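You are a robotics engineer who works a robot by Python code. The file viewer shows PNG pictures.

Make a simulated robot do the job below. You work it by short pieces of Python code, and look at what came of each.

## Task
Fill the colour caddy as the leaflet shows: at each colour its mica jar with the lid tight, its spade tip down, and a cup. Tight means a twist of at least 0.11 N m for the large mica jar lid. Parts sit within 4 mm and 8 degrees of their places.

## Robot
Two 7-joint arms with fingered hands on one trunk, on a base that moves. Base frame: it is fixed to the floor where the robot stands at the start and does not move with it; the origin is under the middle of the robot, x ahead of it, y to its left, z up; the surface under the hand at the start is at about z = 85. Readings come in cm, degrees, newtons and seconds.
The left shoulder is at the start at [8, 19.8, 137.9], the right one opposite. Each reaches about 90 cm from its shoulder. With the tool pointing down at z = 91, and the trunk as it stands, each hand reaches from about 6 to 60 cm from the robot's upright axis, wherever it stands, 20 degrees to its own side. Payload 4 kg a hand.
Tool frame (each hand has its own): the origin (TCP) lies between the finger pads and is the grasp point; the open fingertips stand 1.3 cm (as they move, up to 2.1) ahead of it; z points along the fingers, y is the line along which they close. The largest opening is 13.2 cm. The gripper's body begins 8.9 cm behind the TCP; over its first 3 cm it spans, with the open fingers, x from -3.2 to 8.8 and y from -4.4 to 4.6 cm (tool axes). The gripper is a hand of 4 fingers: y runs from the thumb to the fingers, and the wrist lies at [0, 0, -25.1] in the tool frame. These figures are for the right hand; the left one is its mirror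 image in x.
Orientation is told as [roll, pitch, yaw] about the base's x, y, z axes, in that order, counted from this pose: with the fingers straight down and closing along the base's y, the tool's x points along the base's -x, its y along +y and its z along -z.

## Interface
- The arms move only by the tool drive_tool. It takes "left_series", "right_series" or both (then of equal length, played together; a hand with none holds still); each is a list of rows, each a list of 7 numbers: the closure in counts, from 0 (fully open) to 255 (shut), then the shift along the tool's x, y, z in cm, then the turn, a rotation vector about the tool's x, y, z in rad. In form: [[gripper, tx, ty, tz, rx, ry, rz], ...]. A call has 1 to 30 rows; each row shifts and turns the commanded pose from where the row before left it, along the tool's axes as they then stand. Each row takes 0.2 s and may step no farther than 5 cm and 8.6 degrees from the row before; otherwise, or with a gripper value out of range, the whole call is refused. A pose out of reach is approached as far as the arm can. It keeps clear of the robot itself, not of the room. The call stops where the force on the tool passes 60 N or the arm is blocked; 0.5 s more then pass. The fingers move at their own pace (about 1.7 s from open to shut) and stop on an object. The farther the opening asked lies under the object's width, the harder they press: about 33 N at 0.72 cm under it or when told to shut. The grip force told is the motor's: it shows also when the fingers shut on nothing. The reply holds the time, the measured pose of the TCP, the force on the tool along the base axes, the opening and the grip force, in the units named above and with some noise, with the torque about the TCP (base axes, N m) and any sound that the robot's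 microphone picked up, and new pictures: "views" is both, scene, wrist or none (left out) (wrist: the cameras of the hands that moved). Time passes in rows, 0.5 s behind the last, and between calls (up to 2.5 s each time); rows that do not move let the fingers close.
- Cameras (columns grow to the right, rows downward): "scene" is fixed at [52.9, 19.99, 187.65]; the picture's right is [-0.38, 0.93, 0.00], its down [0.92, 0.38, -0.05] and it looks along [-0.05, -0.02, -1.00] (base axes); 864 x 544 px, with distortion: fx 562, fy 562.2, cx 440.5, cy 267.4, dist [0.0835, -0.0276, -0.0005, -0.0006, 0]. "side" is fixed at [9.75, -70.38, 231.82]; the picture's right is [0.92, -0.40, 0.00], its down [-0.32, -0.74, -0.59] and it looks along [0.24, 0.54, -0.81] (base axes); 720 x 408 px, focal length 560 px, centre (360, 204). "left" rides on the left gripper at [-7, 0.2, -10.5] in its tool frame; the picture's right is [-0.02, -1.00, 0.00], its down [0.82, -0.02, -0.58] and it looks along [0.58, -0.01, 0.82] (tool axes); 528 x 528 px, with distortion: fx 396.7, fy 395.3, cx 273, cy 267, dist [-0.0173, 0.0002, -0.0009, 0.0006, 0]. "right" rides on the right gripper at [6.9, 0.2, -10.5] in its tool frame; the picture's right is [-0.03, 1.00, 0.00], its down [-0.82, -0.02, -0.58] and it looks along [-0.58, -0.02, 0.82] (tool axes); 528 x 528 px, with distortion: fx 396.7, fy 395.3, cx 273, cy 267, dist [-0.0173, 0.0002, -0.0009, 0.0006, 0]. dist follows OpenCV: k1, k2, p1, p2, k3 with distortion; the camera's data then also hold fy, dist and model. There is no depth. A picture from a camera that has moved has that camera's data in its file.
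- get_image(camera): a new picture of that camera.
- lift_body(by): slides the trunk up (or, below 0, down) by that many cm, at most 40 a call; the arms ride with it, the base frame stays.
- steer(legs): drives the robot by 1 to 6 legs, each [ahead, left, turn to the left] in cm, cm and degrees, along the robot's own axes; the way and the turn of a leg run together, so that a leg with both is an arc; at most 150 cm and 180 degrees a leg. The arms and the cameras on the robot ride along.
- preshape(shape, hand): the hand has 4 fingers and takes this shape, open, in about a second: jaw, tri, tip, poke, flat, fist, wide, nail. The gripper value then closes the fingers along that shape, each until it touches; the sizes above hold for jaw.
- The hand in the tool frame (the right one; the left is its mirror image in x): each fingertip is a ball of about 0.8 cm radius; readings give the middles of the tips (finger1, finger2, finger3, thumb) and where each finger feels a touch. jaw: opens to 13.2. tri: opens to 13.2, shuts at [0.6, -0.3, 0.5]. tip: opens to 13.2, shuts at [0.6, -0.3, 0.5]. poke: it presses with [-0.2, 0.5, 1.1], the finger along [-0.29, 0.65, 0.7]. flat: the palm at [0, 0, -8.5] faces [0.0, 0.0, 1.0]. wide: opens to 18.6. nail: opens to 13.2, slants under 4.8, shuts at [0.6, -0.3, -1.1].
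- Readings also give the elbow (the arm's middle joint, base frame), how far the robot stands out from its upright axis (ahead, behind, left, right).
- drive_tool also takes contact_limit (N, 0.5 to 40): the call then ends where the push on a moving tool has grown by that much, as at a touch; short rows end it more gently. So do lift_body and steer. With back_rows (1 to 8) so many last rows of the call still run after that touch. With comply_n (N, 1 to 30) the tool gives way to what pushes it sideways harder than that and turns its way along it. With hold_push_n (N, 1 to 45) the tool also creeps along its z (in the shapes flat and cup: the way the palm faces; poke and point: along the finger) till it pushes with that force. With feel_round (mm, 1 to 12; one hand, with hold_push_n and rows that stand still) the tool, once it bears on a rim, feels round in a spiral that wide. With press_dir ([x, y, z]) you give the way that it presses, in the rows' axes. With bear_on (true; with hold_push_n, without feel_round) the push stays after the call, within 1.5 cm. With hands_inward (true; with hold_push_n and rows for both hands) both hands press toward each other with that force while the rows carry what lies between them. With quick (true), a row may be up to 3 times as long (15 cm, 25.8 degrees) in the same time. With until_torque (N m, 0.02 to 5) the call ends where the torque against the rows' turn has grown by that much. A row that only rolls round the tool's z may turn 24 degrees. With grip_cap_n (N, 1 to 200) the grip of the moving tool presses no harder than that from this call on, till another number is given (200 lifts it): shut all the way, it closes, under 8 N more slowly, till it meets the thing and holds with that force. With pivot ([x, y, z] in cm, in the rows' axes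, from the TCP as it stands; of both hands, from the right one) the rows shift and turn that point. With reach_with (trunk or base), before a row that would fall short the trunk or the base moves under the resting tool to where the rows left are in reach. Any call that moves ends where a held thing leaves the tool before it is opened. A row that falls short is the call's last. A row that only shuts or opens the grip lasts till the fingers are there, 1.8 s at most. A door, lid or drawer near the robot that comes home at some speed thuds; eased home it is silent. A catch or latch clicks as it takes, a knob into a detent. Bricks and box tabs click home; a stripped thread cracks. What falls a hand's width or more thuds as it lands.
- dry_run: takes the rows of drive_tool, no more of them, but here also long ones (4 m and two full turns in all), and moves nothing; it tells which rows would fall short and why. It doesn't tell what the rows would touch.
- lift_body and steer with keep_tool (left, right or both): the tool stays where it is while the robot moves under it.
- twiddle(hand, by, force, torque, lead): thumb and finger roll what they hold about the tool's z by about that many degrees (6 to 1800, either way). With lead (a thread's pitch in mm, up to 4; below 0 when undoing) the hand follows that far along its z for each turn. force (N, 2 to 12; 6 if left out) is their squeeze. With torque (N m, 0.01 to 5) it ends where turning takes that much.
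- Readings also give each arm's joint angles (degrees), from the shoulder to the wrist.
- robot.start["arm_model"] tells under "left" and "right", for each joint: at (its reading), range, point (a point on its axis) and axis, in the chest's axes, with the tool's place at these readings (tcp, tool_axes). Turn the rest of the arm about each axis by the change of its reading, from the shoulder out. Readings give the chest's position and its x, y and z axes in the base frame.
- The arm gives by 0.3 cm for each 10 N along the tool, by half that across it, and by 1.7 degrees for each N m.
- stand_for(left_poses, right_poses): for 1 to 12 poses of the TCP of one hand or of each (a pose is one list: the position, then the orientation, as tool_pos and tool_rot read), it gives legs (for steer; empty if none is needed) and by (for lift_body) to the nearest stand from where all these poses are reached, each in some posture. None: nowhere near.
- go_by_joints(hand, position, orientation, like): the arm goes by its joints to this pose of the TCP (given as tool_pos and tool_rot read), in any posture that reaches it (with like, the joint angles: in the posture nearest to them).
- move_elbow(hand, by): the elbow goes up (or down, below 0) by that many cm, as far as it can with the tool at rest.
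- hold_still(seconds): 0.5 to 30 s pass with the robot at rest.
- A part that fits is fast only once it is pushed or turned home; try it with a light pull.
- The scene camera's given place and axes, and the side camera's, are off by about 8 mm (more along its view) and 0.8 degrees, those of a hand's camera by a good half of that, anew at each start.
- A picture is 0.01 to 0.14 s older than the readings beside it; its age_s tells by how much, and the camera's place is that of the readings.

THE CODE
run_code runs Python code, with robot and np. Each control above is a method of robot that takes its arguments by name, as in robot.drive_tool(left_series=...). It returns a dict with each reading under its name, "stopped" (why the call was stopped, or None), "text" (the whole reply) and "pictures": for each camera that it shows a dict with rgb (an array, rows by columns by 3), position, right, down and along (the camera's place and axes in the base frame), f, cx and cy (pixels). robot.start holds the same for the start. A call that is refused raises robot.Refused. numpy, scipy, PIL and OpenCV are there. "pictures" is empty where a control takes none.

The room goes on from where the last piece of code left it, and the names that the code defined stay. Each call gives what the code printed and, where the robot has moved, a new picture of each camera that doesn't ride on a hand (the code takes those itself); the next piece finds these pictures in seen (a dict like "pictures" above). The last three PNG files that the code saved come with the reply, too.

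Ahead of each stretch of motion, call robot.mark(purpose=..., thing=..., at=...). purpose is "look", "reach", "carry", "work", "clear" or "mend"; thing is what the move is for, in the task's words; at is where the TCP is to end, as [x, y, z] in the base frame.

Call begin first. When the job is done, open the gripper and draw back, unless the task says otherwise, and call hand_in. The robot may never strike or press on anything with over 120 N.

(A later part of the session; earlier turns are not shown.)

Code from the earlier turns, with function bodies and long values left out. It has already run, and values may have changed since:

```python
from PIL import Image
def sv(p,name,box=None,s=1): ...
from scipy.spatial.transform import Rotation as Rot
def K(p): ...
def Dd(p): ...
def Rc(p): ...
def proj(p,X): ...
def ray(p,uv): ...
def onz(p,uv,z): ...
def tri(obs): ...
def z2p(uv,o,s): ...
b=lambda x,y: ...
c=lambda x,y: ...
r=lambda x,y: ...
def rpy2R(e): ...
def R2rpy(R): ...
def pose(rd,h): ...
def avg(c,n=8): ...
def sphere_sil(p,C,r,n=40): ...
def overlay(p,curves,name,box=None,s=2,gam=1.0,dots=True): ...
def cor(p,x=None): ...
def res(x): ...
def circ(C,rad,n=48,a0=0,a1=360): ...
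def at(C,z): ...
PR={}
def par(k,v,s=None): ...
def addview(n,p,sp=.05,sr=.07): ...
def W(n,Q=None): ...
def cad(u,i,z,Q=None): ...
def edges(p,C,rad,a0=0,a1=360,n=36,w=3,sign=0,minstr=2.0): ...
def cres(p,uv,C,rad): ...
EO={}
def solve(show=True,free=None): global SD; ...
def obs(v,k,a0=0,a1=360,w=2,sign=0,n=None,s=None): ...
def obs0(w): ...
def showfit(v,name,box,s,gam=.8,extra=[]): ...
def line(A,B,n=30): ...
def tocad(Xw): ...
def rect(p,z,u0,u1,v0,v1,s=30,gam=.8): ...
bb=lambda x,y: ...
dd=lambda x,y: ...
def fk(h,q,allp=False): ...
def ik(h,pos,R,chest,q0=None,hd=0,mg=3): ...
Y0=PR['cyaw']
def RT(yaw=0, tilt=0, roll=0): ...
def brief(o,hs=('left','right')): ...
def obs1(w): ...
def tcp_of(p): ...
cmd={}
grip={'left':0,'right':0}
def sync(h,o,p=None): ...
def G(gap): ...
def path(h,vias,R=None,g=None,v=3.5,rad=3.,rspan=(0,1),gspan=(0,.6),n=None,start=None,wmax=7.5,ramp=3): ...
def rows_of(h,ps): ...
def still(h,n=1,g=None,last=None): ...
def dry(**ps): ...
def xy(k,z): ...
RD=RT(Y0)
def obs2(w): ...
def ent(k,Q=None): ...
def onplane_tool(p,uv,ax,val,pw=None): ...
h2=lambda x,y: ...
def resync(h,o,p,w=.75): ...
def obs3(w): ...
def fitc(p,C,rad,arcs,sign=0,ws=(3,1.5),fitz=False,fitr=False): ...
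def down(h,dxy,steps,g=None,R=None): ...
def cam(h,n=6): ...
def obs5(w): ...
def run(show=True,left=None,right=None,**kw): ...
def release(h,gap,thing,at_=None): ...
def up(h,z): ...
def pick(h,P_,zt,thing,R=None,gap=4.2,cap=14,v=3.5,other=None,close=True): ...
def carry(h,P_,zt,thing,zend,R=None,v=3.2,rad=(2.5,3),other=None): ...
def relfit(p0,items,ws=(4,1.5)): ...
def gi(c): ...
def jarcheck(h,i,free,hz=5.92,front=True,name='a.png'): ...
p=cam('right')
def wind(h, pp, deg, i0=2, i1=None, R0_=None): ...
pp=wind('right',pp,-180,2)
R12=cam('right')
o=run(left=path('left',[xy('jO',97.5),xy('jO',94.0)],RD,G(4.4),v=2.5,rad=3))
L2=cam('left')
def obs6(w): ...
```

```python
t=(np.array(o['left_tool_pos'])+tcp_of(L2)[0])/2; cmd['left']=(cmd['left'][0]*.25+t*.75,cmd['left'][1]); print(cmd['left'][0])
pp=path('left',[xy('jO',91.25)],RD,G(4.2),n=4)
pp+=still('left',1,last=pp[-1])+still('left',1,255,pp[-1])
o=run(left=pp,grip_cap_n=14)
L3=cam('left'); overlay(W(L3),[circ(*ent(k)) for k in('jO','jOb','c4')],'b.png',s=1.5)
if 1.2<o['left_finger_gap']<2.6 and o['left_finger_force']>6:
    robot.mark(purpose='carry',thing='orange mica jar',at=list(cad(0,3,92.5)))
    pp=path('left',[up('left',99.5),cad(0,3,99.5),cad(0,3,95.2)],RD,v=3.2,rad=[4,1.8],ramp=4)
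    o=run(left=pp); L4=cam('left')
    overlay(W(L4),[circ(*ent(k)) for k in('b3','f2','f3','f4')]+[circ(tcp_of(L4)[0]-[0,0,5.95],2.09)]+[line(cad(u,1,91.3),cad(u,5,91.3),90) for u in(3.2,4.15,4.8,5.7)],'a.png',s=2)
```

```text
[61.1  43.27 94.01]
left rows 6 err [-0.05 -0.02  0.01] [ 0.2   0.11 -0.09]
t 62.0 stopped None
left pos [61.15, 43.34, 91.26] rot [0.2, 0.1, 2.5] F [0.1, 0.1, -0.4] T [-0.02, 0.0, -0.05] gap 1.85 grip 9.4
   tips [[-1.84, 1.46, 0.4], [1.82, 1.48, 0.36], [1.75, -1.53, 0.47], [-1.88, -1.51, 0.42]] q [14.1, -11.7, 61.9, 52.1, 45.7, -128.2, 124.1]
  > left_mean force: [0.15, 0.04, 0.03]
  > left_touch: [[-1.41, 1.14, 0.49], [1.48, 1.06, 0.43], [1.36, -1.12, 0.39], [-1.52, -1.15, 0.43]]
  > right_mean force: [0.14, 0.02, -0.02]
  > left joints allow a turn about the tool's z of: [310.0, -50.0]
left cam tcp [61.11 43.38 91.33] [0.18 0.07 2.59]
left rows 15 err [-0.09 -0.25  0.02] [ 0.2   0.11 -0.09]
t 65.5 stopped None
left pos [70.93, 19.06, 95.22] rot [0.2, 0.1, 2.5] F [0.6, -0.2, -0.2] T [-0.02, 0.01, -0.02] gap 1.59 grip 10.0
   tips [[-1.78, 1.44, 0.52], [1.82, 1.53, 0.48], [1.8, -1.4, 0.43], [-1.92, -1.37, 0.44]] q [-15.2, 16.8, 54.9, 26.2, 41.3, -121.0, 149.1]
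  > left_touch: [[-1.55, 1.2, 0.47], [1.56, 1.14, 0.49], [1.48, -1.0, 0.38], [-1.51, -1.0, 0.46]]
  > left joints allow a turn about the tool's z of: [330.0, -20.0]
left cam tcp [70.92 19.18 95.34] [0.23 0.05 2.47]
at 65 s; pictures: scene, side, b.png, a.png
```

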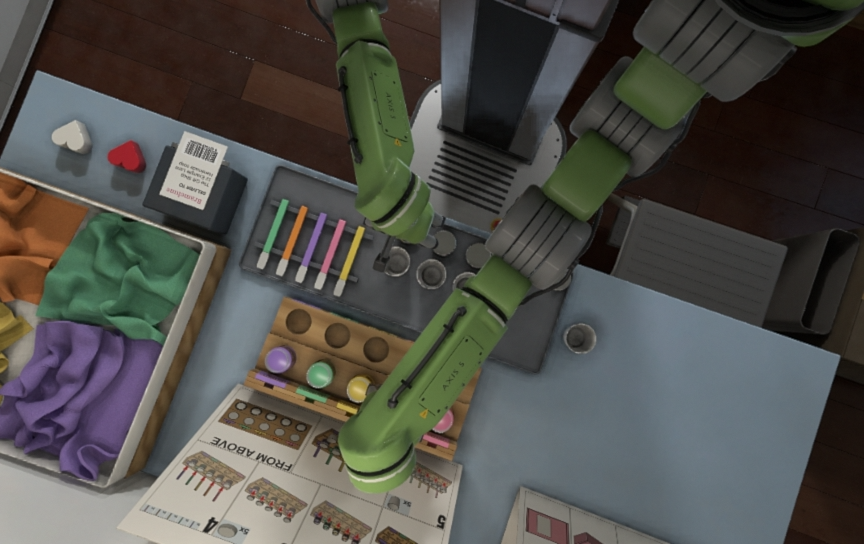

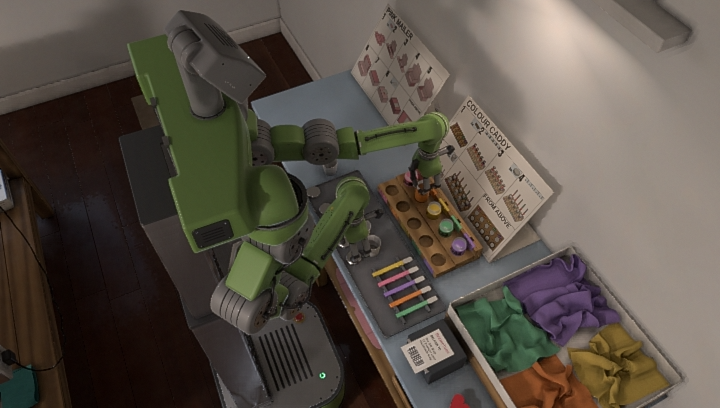

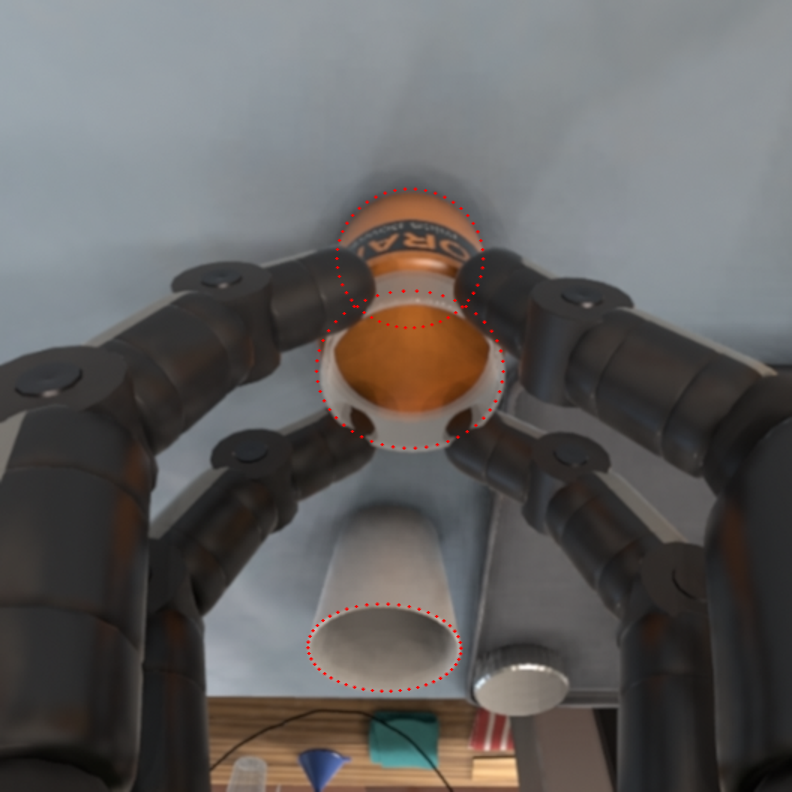

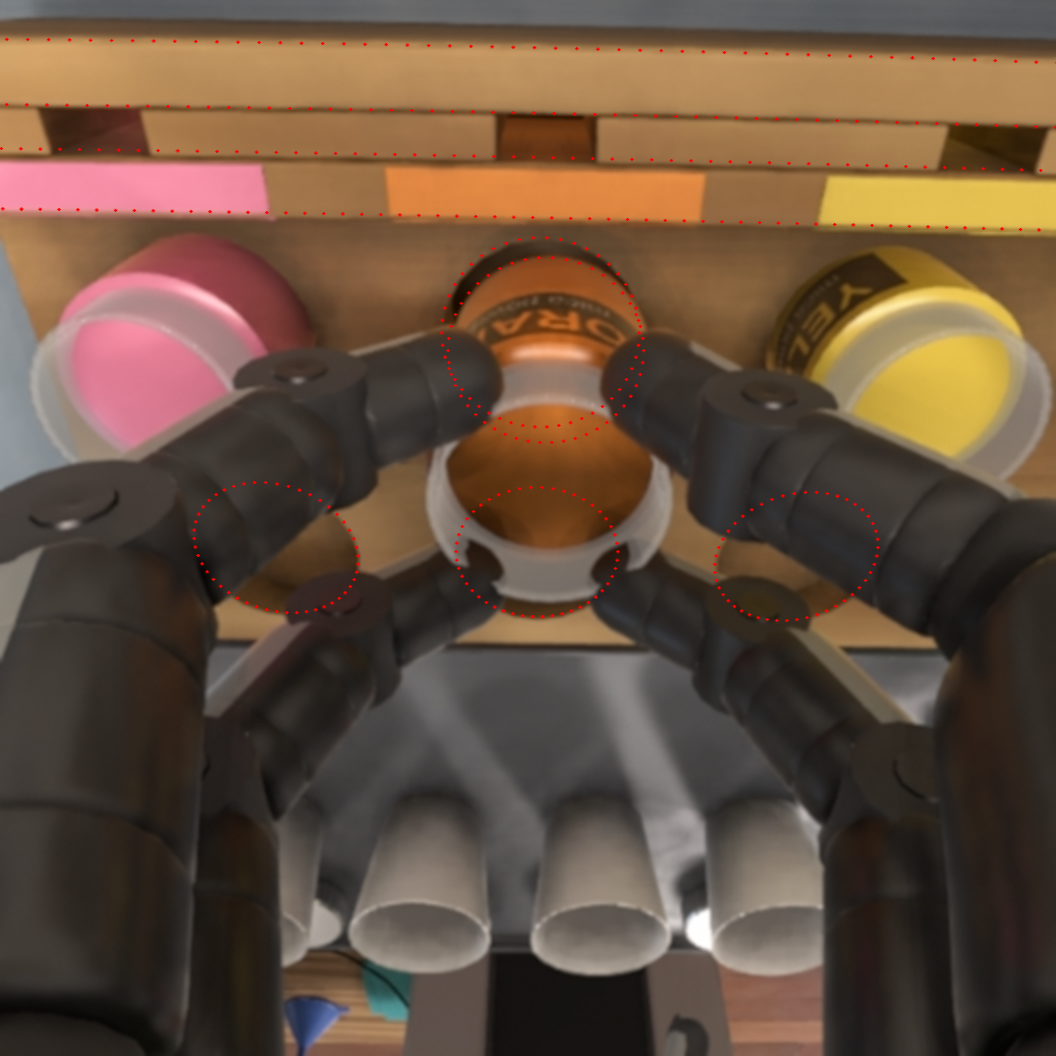

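```python
addview('L4',L4,.08,.1)
def obs7(w):
    obs('L4','b3',-50,70,w=w,sign=1,n=20); obs('L4','f3',150,210,w=w,sign=1); obs('L4','f4',190,270,w=w,sign=1); obs('L4','f2',90,150,w=w,sign=1)
    for k in('c1','c2'): obs('L4',k,110,250,w=w,sign=-1)
for w in(3,1.5):
    obs7(w); solve(False)
print({k:float(round(PR[k],2)) for k in PR if k[:3] in('L4_','lef')})
p=W('L4'); t=tcp_of(L4)[0]+p['position']-W(L4)['position']
Cj,_,uvj,e=fitc(p,t-[0,0,5.97],2.09,[(-50,50)],-1,ws=(2,1.5)); d=ent('b3')[0]-Cj
print('tcp',t,'jar',Cj,e,'d',d)
showfit('L4','a.png',(180,40,370,330),4,extra=[circ(Cj,2.09),uvj,circ(Cj+[0,0,6],1.89)])
h2=lambda x,y:z2p((x,y),(0,0),2)
for z in(91.3,91.45): print(z,tocad(onz(p,[h2(497,113),h2(597,116),h2(497,158),h2(597,160),h2(387,168),h2(704,174),h2(387,217),h2(702,223)],z)))
```

```text
{'left0': 0.03, 'left1': 0.06, 'left2': 0.46, 'left3': 0.21, 'left4': 0.08, 'left5': 0.24, 'L4_0': -0.02, 'L4_1': -0.03, 'L4_2': 0.01, 'L4_3': 0.02, 'L4_4': -0.0, 'L4_5': -0.01}
tcp [70.94 19.21 95.31] jar [70.98 19.13 89.34] 0.052138914681371815 d [ 0.03  0.17 -0.7 ]
91.3 [[ 4.83  7.99 91.3 ]
 [ 4.82  6.4  91.3 ]
 [ 4.17  8.   91.3 ]
 [ 4.17  6.36 91.3 ]
 [ 3.98  9.81 91.3 ]
 [ 3.99  4.58 91.3 ]
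 [ 3.2   9.89 91.3 ]
 [ 3.21  4.51 91.3 ]]
91.45 [[ 4.85  7.98 91.45]
 [ 4.84  6.41 91.45]
 [ 4.19  7.99 91.45]
 [ 4.19  6.37 91.45]
 [ 4.01  9.79 91.45]
 [ 4.02  4.61 91.45]
 [ 3.24  9.86 91.45]
 [ 3.25  4.54 91.45]]
at 65 s; pictures: a.png
```

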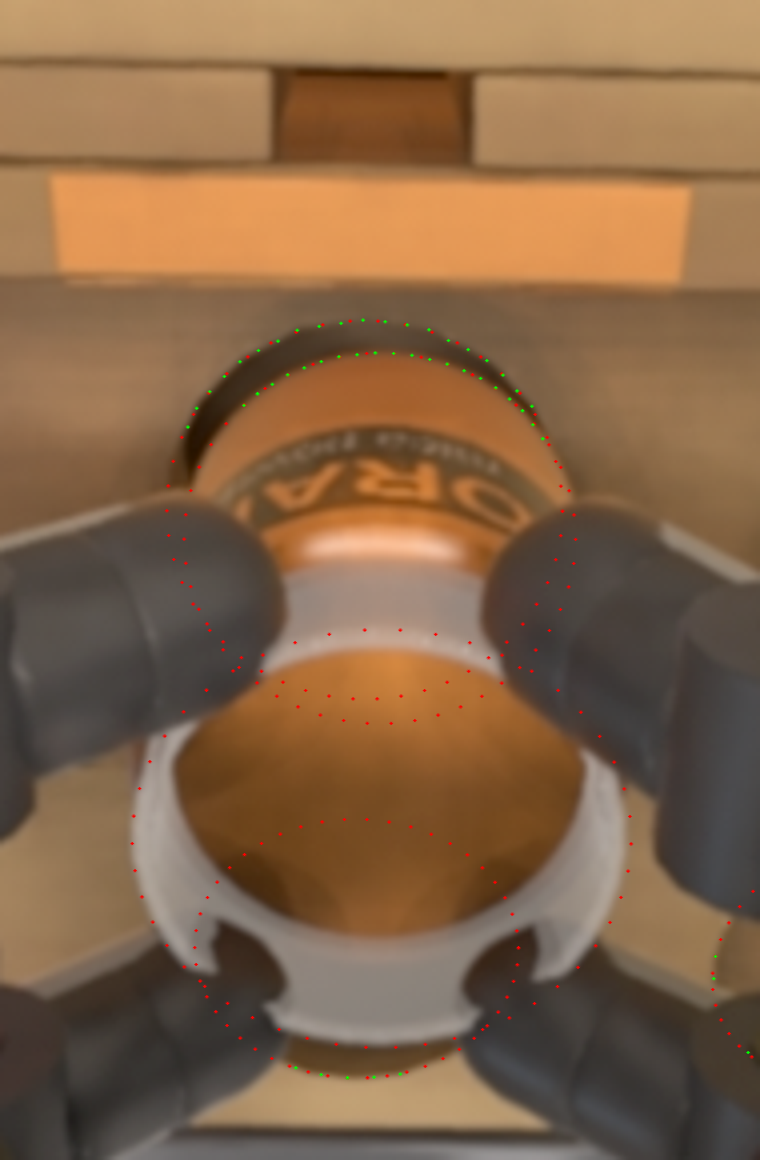

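```python
o=run(left=down('left',d[:2],[.1,.2,.25,.3,.45,.45,.35,.25,.15,.12,.1,.1,.1,.1,.1]),contact_limit=4)
print('seat z',cmd['left'][0])
overlay(W('L0'),[circ(*ent('l4'))],'a.png',(110,0,290,170),5,.7)
overlay(W('L1'),[circ(*ent('l4'))],'b.png',(320,200,460,330),6,.7)
overlay(W('L2'),[circ(*ent('l4'))],'c.png',(280,190,440,460),4,.7)
```

```text
left rows 15 err [ 0.1  -0.15  0.  ] [ 0.19  0.   -0.12]
t 68.7 stopped stopped in row 13 (left hand): the force on the tool changed by as much as was asked; the commanded pose now lies on the row's line, as far along as the tool got
left pos [71.12, 19.26, 92.55] rot [0.2, 0.0, 2.5] F [0.9, 0.8, -1.7] T [0.0, -0.03, 0.01] gap 1.62 grip 13.7
   tips [[-1.78, 1.44, 0.52], [1.84, 1.41, 0.33], [1.8, -1.4, 0.43], [-1.94, -1.42, 0.44]] q [-14.9, 17.3, 51.0, 26.4, 38.7, -116.3, 146.2]
  > left_touch: [[-1.5, 1.24, 0.54], [1.53, 1.08, 0.43], [1.46, -0.98, 0.43], [-1.55, -0.96, 0.37]]
  > left joints allow a turn about the tool's z of: [330.0, -30.0]
  > stopped in row 13 (left hand): the force on the tool changed by as much as was asked; the commanded pose now lies on the row's line, as far along as the tool got
seat z [71.05 19.48 92.63]
at 69 s; pictures: scene, side, a.png, b.png, c.png
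```

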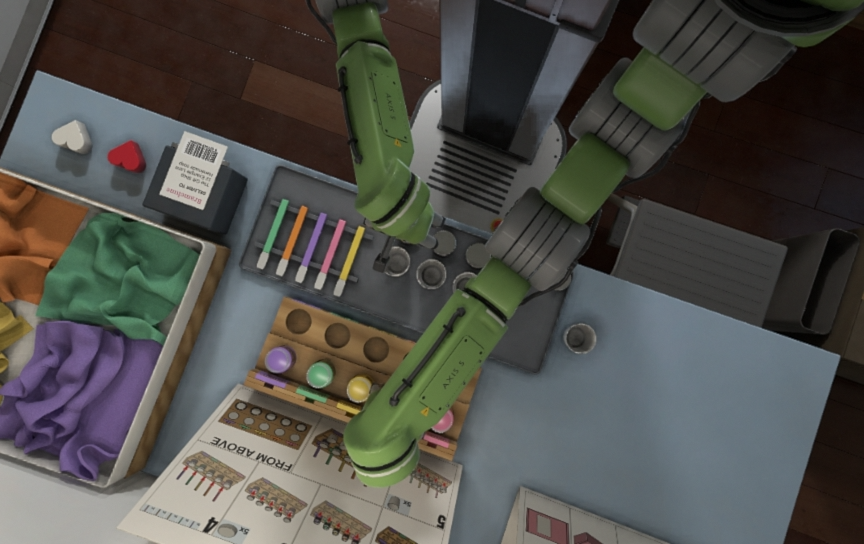

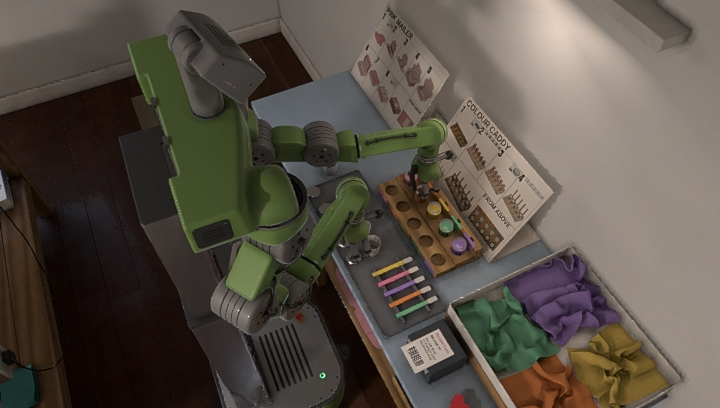

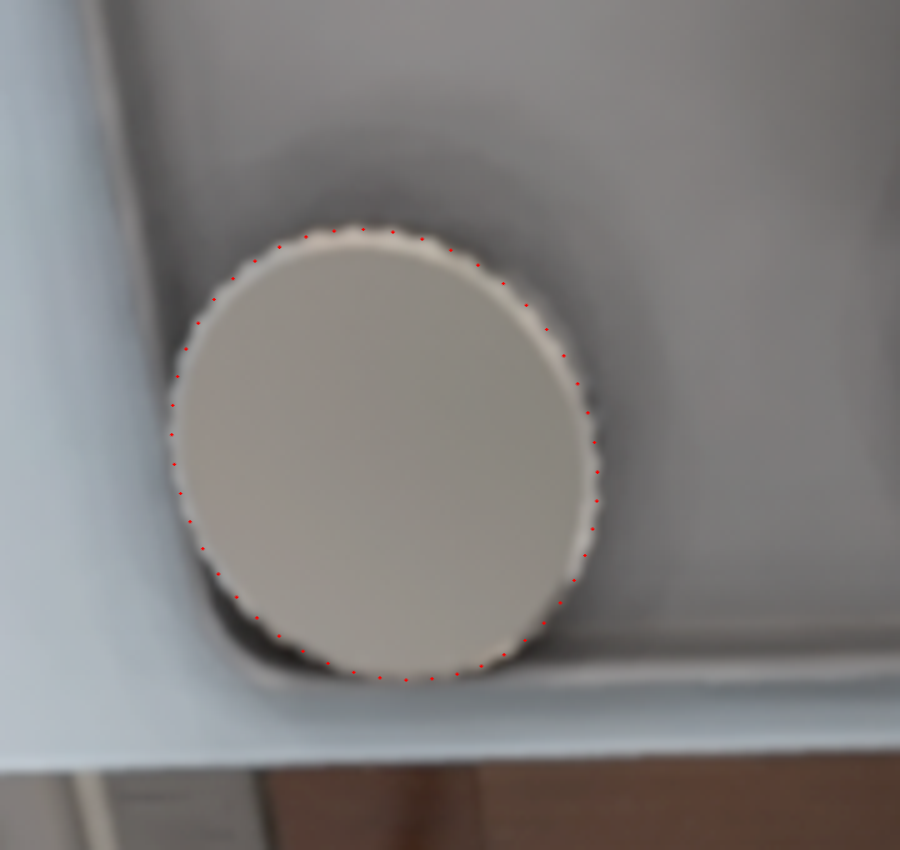

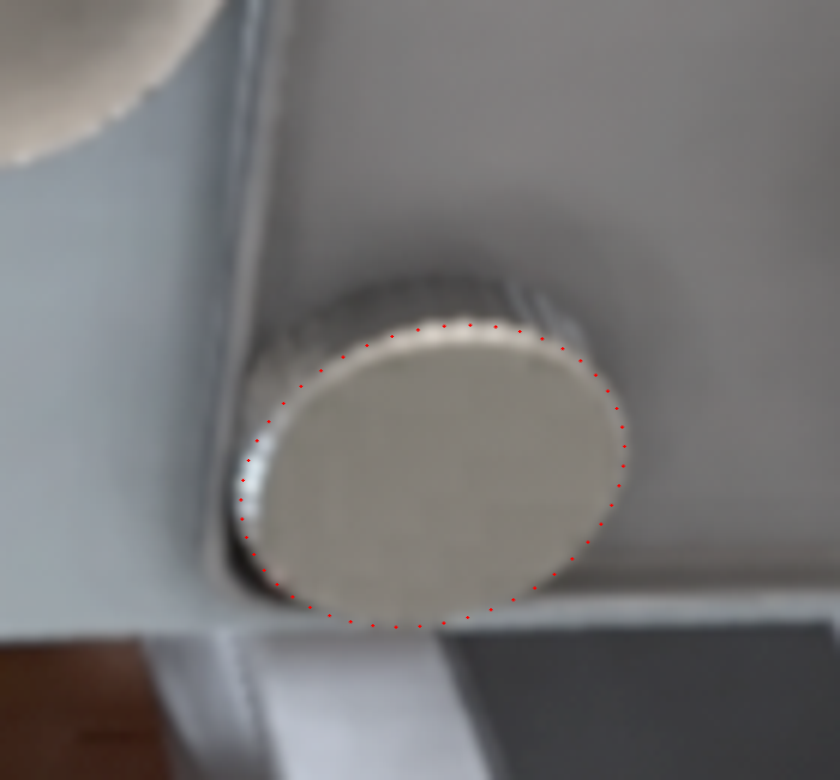

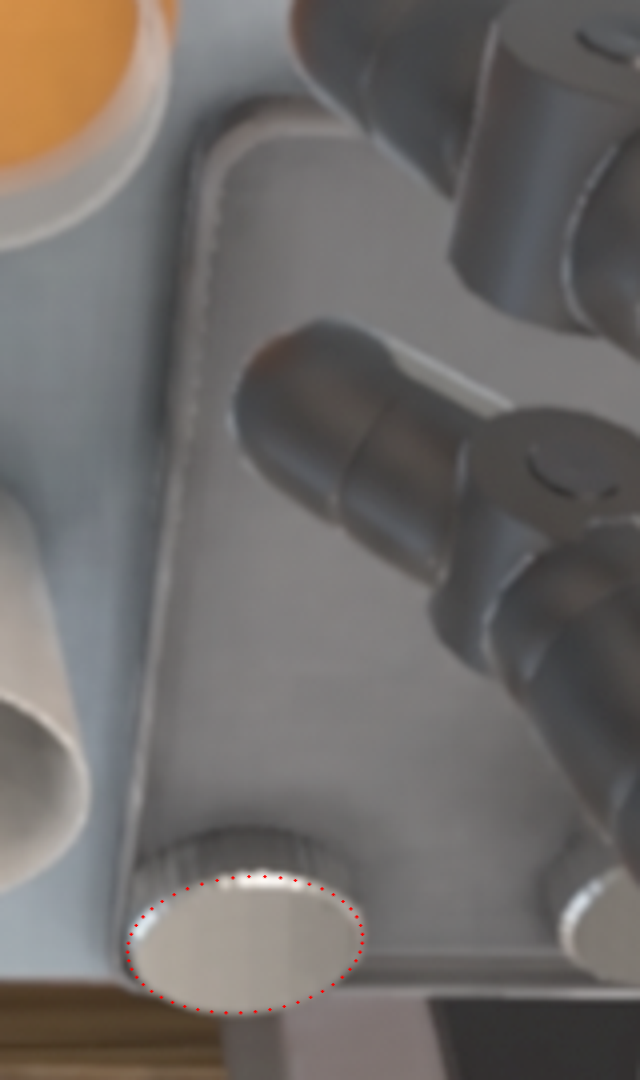

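```python
o=release('left',4.2,'orange mica jar')
robot.mark(purpose='reach',thing='corner jar lid',at=list(xy('l4',87.9)))
pp=path('left',[up('left',96),xy('l4',95),xy('l4',90.5)],RD,g=G(0.3),v=4,rad=2.5,gspan=(.2,.7),ramp=4)
o=run(left=pp); L5=cam('left')
RB=RT(Y0+180)
robot.mark(purpose='reach',thing='first jar lid',at=list(xy('l0',86.9)))
P0=xy('l0',0)
pp=path('right',[xy('l0',87.6)+[.06,.03,0]],RB,G(4.6),n=5); o=run(False,right=pp)
o=run(right=down('right',[0,0],[.15,.12,.1,.1,.1,.1,.1,.1,.1,.1,.1]),contact_limit=2.5)
R13=cam('right')
overlay(W(R13),[circ(*ent(k)) for k in('l0','l0b','l1','c0')],'b.png',s=2,gam=.7)
overlay(W(L5),[circ(*ent(k)) for k in('l4','l3')],'a.png',s=1.5,gam=.7)
```

```text
left rows 14 err [ 2.62 -1.59  4.85] [ 0.   -0.1  -0.09]
t 72.8 stopped None
left pos [43.53, 35.14, 95.35] rot [0.0, -0.1, 2.5] F [1.3, -0.4, -1.0] T [-0.01, 0.0, 0.02] gap 0.28 grip 0.1
   tips [[-1.84, 0.8, 0.43], [1.75, 0.75, 0.48], [1.83, -0.85, 0.48], [-1.74, -0.85, 0.42]] q [5.6, -67.7, 85.6, 86.2, 47.6, -131.1, 134.6]
  > left hand out of reach, approached as far as the arm can: row 11 (row 11: the arm would meet the robot's body; short by 0.9 cm and 0.0 degrees)
  > left joints allow a turn about the tool's z of: [330.0, -20.0]
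left cam tcp [43.56 35.13 95.29] [ 0.12 -0.14  2.51]
right rows 11 err [-0.   0.1  0. ] [-0.09  0.06  0.08]
t 77.5 stopped stopped in row 10 (right hand): the force on the tool changed by as much as was asked; the commanded pose now lies on the row's line, as far along as the tool got
right pos [43.24, 9.06, 86.86] rot [0.1, -0.1, -177.4] F [-0.6, -1.4, 1.2] T [0.02, 0.0, -0.02] gap 4.7 grip 0.1
   tips [[1.82, 3.05, 0.52], [-1.76, 3.13, 0.48], [-1.79, -3.11, 0.45], [1.75, -3.1, 0.57]] q [-34.2, -44.9, 65.3, 77.7, 138.2, 121.5, -100.2]
  > right_touch: [[1.9, 3.1, 1.37], -, [-1.85, -3.09, 1.46], -]
  > right joints allow a turn about the tool's z of: [280.0, -80.0]
  > stopped in row 10 (right hand): the force on the tool changed by as much as was asked; the commanded pose now lies on the row's line, as far along as the tool got
right cam tcp [43.19  9.05 86.84] [   0.08   -0.03 -177.25]
at 78 s; pictures: scene, side, b.png, a.png
```

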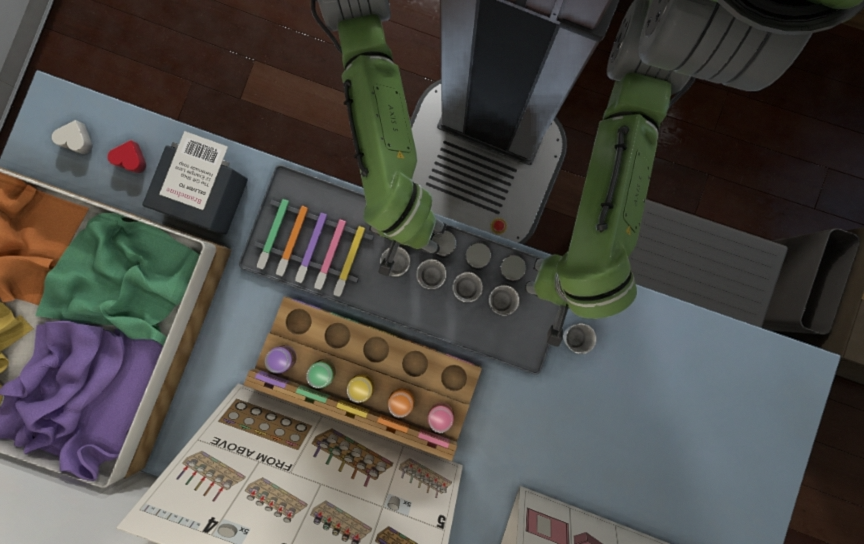

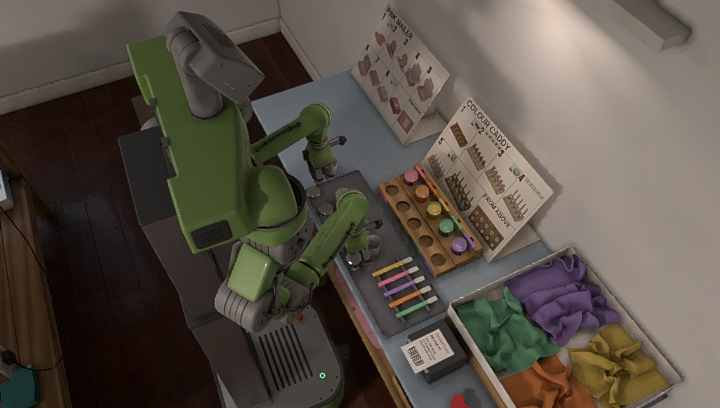

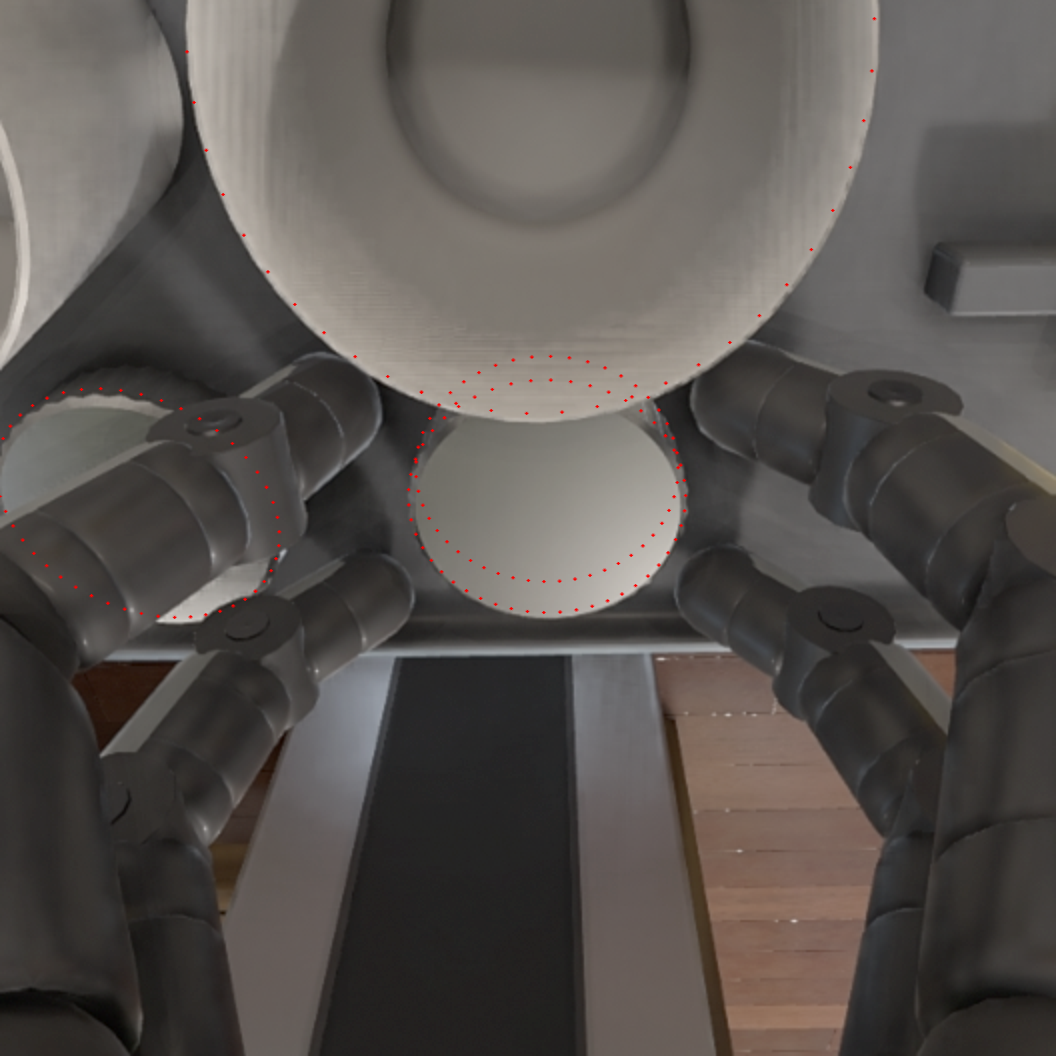

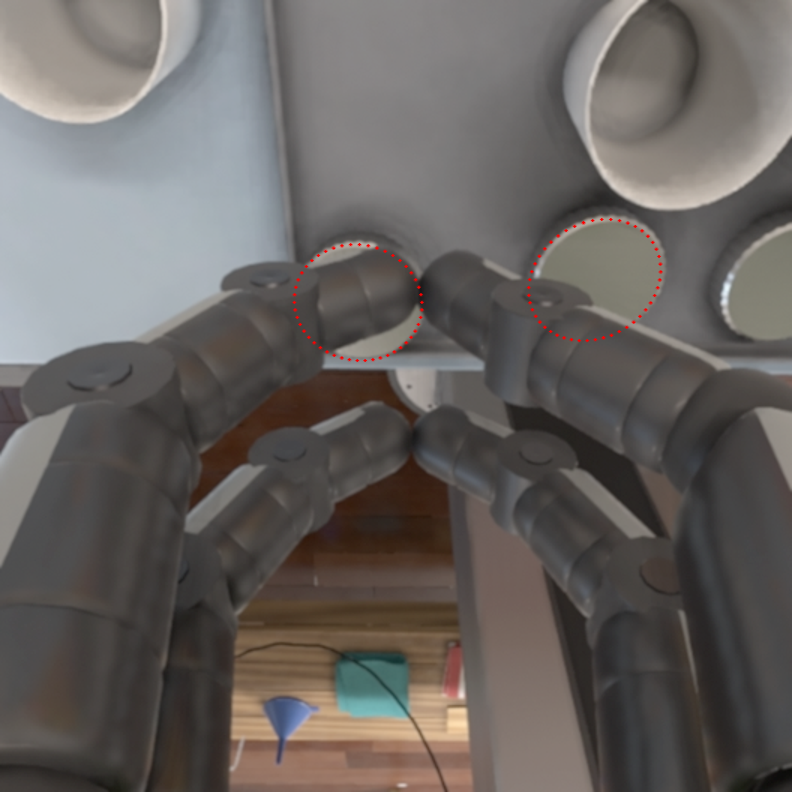

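```python
print(robot.dry_run(left_series=[[grip['left'],0,0,0,0,0,0]],right_series=[[grip['right'],0,0,0,0,0,0]])['text'])
p_,R_=cmd['right']
o=run(right=[(grip['right'],p_+[0,-.08,.02],R_),(255,p_+[0,-.08,.02],R_)],grip_cap_n=12)
R14=cam('right')
overlay(W(R14),[circ(*ent(k)) for k in('l0','l1','c0')],'b.png',(100,120,440,380),3.5,gam=.7)
```

```text
every row is in reach
left fingertips at the last pose, as now bent (base frame): [[45.2, 36.2, 94.7], [41.6, 36.1, 94.7], [41.7, 34.3, 94.7], [45.3, 34.4, 94.7]]
right fingertips at the last pose, as now bent (base frame): [[45.1, 6.0, 86.3], [41.5, 5.8, 86.3], [41.3, 12.0, 86.3], [44.9, 12.2, 86.3]]
right rows 2 err [ 0.02  0.04 -0.16] [-0.1   0.1   0.01]
t 79.4 stopped None
right pos [43.24, 8.91, 86.71] rot [0.1, -0.1, -177.4] F [0.2, 0.5, 0.4] T [0.0, 0.0, 0.0] gap 2.73 grip 12.0
   tips [[1.82, 1.75, 0.41], [-1.7, 1.89, 0.35], [-1.8, -1.99, 0.39], [1.96, -2.07, 0.36]] q [-34.0, -45.0, 65.2, 77.8, 138.3, 121.4, -100.3]
  > right_touch: [[1.42, 1.51, 0.4], [-1.48, 1.59, 0.32], [-1.52, -1.57, 0.38], [1.52, -1.55, 0.27]]
  > right joints allow a turn about the tool's z of: [280.0, -80.0]
right cam tcp [43.19  9.02 86.81] [   0.13   -0.12 -177.25]
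at 79 s; pictures: scene, side, b.png
```

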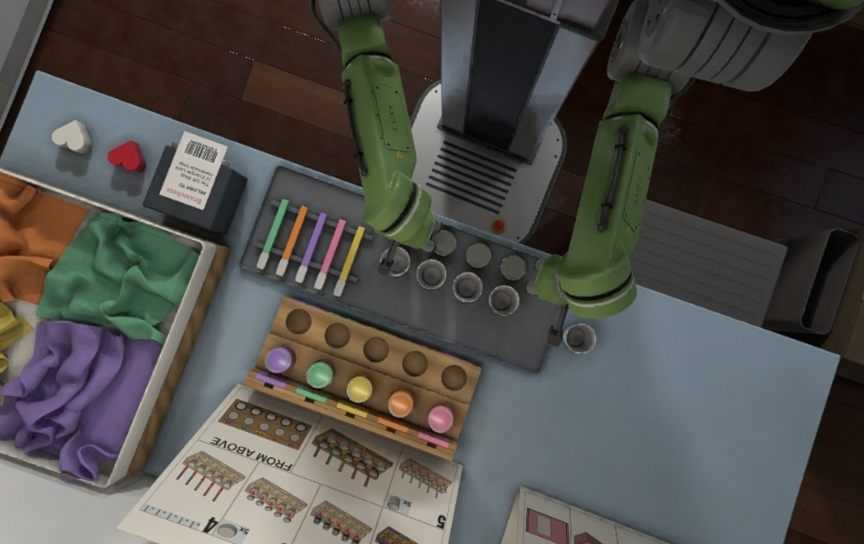

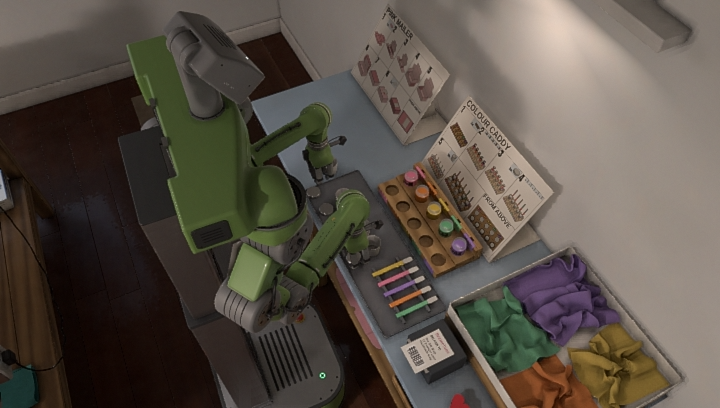

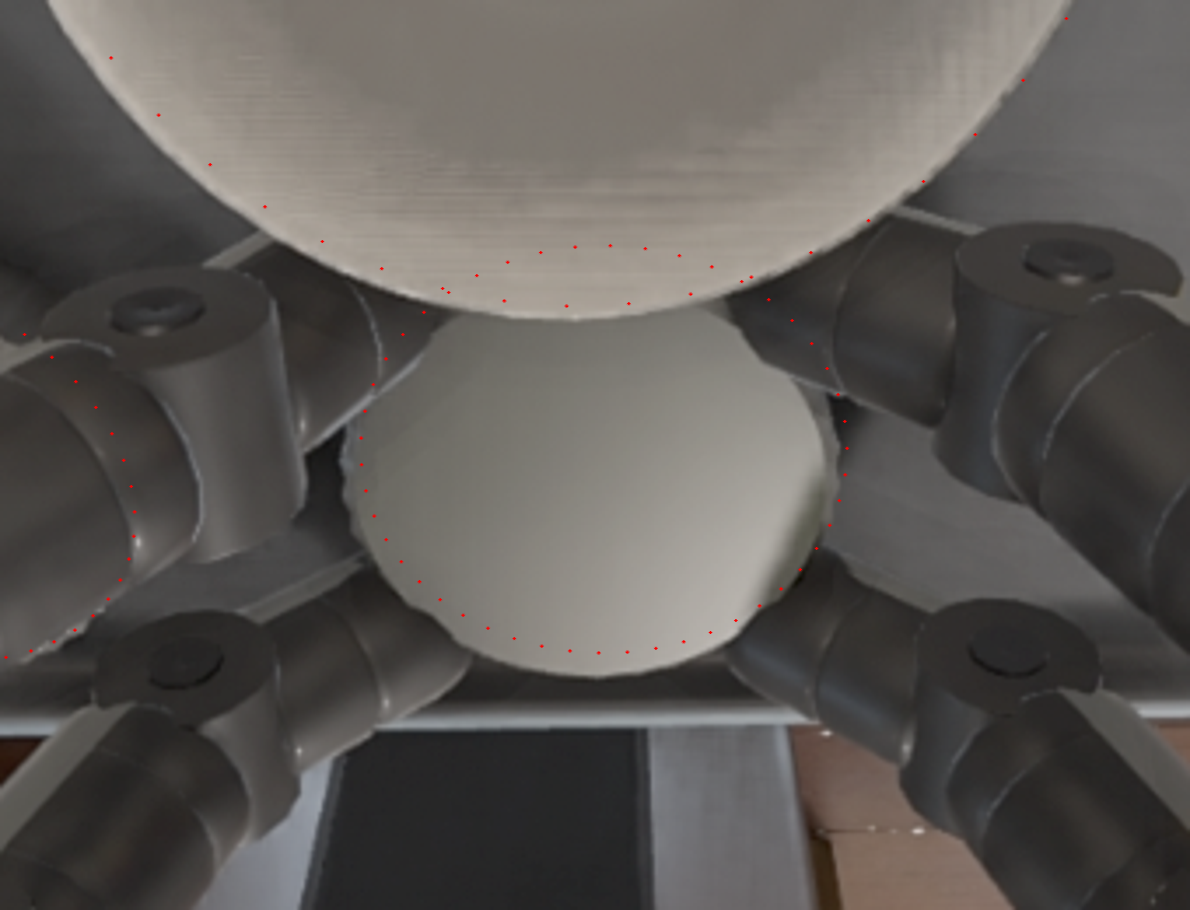

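```python
cmd['left']=(np.array([43.47,35.22,95.22]),cmd['left'][1])
S1=avg('scene',10); p=W(S1); JP={}; ex=[]
for i in range(5):
    C,_,uv,e=fitc(p,cad(0,i,91.3),2.09,[(-100,100)],-1,ws=(1.5,1.2)); JP[i]=C; ex+=[circ(C,2.09),uv]; print(i,C,tocad(C)[0]-[0,(i-2)*PR['pitch'],0],round(e,2))
overlay(p,ex,'b.png',(250,320,480,450),6)
robot.mark(purpose='carry',thing='lid of the purple mica jar',at=list(cad(0,0,93.2)))
pp=path('right',[up('right',95.5),cad(0,0,96),cad(0,0,94.4)],v=3.3,rad=[3,2],ramp=4)
pp=wind('right',pp,-40,5)
dry(right=pp)
o=run(right=pp); R15=cam('right'); t=tcp_of(R15)[0]
overlay(W(R15),[circ(*ent(k)) for k in('f0','f1','b0','b1')]+[circ(t-[0,0,.28],2.22),circ(t-[0,0,1.25],2.22),circ(cad(0,0,91.3),2.09),circ(cad(0,1,92.5),1.89)]+[line(cad(u,-.4,91.35),cad(u,2,91.35),90) for u in(3.2,4.17,4.83,5.7)],'a.png',s=2)
```

```text
0 [72.21 -2.45 91.3 ] [ 0.21 -0.17 91.3 ] 0.2
1 [71.92  4.89 91.3 ] [ 0.25 -0.03 91.3 ] 0.15
2 [71.56 12.06 91.3 ] [ 0.22 -0.05 91.3 ] 0.16
3 [71.18 19.37 91.3 ] [ 0.17  0.06 91.3 ] 0.16
4 [70.88 26.5  91.3 ] [ 0.2 -0.  91.3] 0.25
every row is in reach
right fingertips at the last pose, as now bent (base frame): [[74.5, -2.3, 94.0], [72.0, -4.8, 94.0], [69.3, -2.0, 94.0], [72.0, 0.5, 94.0]]
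right rows 15 err [ 0.13 -0.03  0.05] [ 0.    0.   -0.09]
t 83.0 stopped None
right pos [72.12, -2.32, 94.45] rot [0.0, 0.0, -137.5] F [-1.7, 0.6, -0.6] T [0.01, 0.0, 0.0] gap 2.73 grip 12.5
   tips [[1.82, 1.75, 0.41], [-1.7, 1.89, 0.35], [-1.8, -1.99, 0.39], [1.92, -1.89, 0.43]] q [-4.9, 14.6, 57.4, 24.6, 139.8, 118.9, -167.8]
  > right_touch: [[1.48, 1.44, 0.37], [-1.43, 1.47, 0.29], [-1.53, -1.53, 0.47], [1.53, -1.64, 0.32]]
  > right joints allow a turn about the tool's z of: [350.0, -10.0]
right cam tcp [72.07 -2.13 94.36] [   0.03    0.16 -137.57]
at 83 s; pictures: scene, side, b.png, a.png
```

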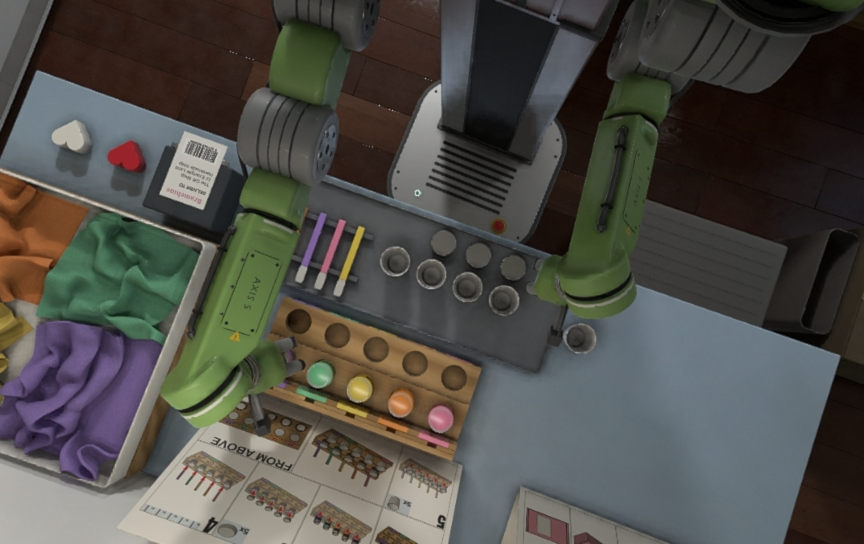

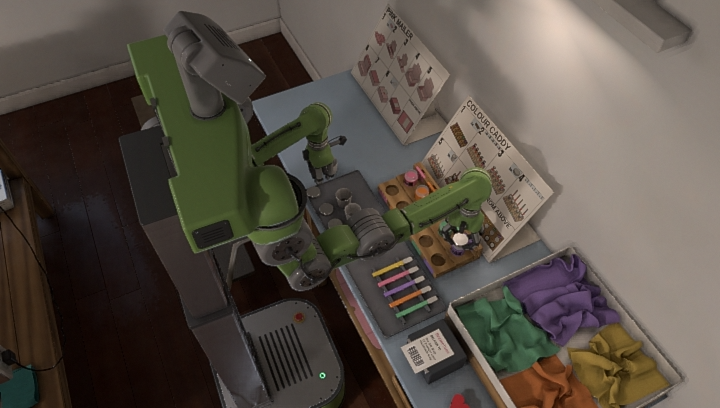

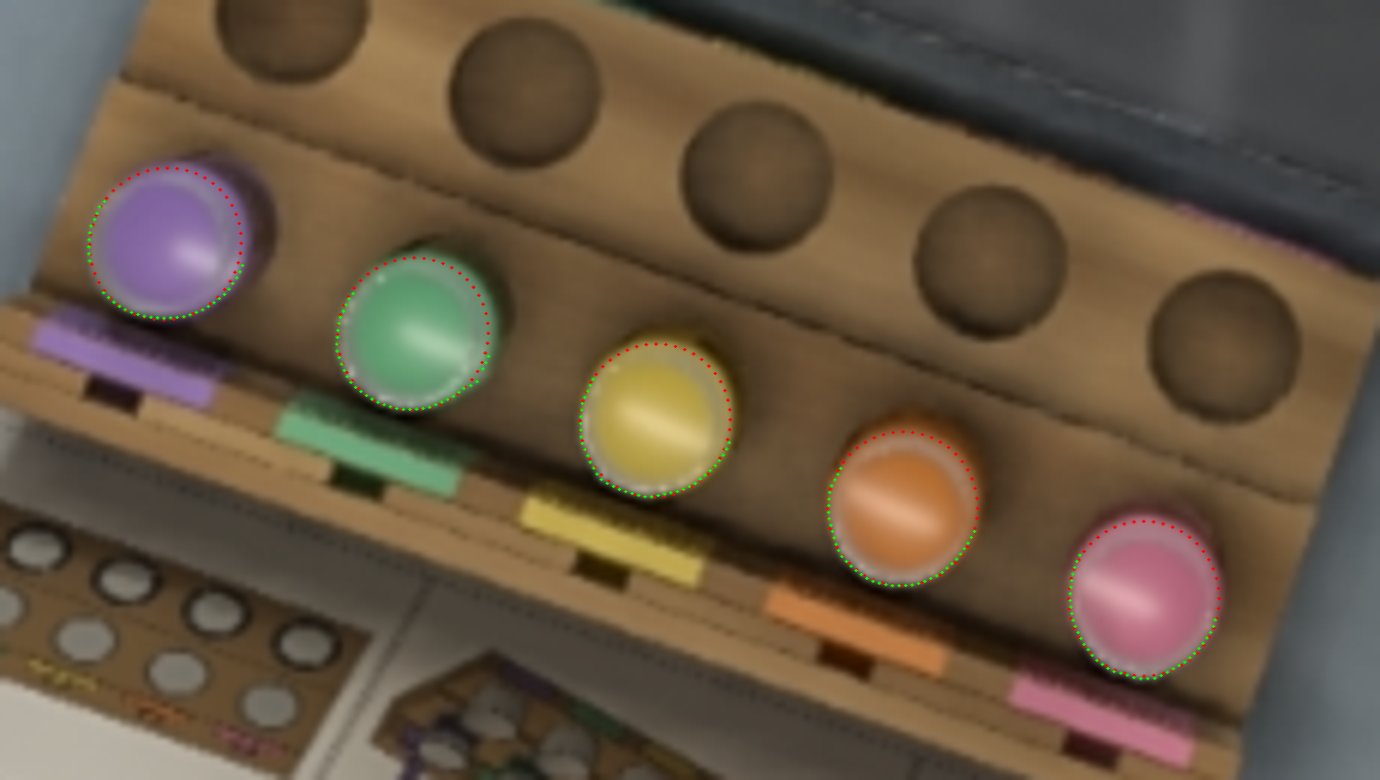

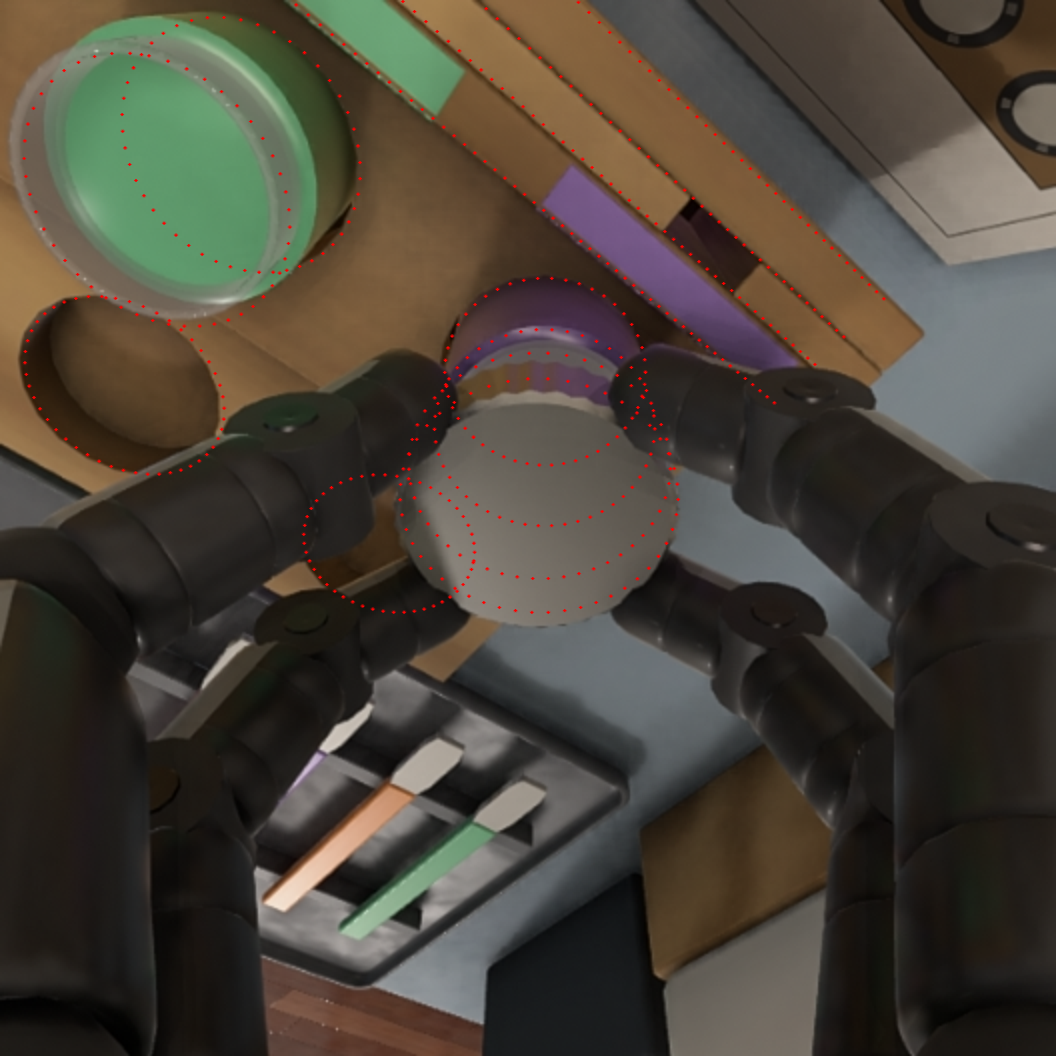

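```python
p,E=relfit(R15,[('f1',-200,100,1),('f0',60,160,1),('b0',-10,100,1)],ws=(3,1.5))
t=tcp_of(R15)[0]+p['position']-W(R15)['position']; print('tcp',t)
A=np.degrees(np.arctan2(*(p['position']-t)[[1,0]])); print('cam azimuth',A)
Cl,rl_,uvl,e=fitc(p,t-[0,0,.1],2.22,[(A-22,A+22),(A+70,A+115),(A-115,A-70),(A+155,A+205)],0,ws=(5,2.5,1.5),fitz=True); print('lid edge',Cl,e,Cl-t)
Cb,_,uvb,e=fitc(p,Cl-[0,0,.95],2.22,[(A-25,A+25)],0,ws=(2,1.5)); print('lid bottom',Cb,e)
Cg,_,uvg,e=fitc(p,cad(0,1,92.6),1.89,[(110,330)],0,ws=(5,2.5,1.5),fitz=True); print('green neck',Cg,e,tocad(Cg))
Cn,_,uvn,e=fitc(p,cad(0,0,91.5),1.89,[(A-35,A+35)],0,ws=(2.5,1.5)); print('neck base',Cn,e,tocad(Cn))
a1=overlay(p,[circ(Cl,2.22),uvl,circ(Cb,2.22),uvb,circ(Cn,1.89),uvn,circ(*ent('b0'))],None,(180,120,370,330),4.5,.7)
a2=overlay(p,[circ(Cg,1.89),uvg,circ(at(Cg,91.5),1.89),circ(at(Cg,91.25),2.09)],None,(0,0,190,210),4.5,.7)
Image.fromarray(np.hstack([a1,a2])).save('a.png')
```

```text
view shift [0.09 0.03 0.04 0.02 0.02 0.11] med 0.17 n 37
tcp [72.09 -2.22 94.34]
cam azimuth 39.941116100391675
lid edge [72.02 -2.24 94.35] 0.19803034184506738 [-0.07 -0.02  0.01]
lid bottom [72.06 -2.21 93.4 ] 0.29031309179370146
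green neck [71.7   5.   92.48] 0.22084312920139157 [[ 0.04 -7.11 92.48]]
neck base [72.1  -2.34 91.5 ] 0.08385359876985114 [[  0.11 -14.46  91.5 ]]
at 83 s; pictures: a.png
```

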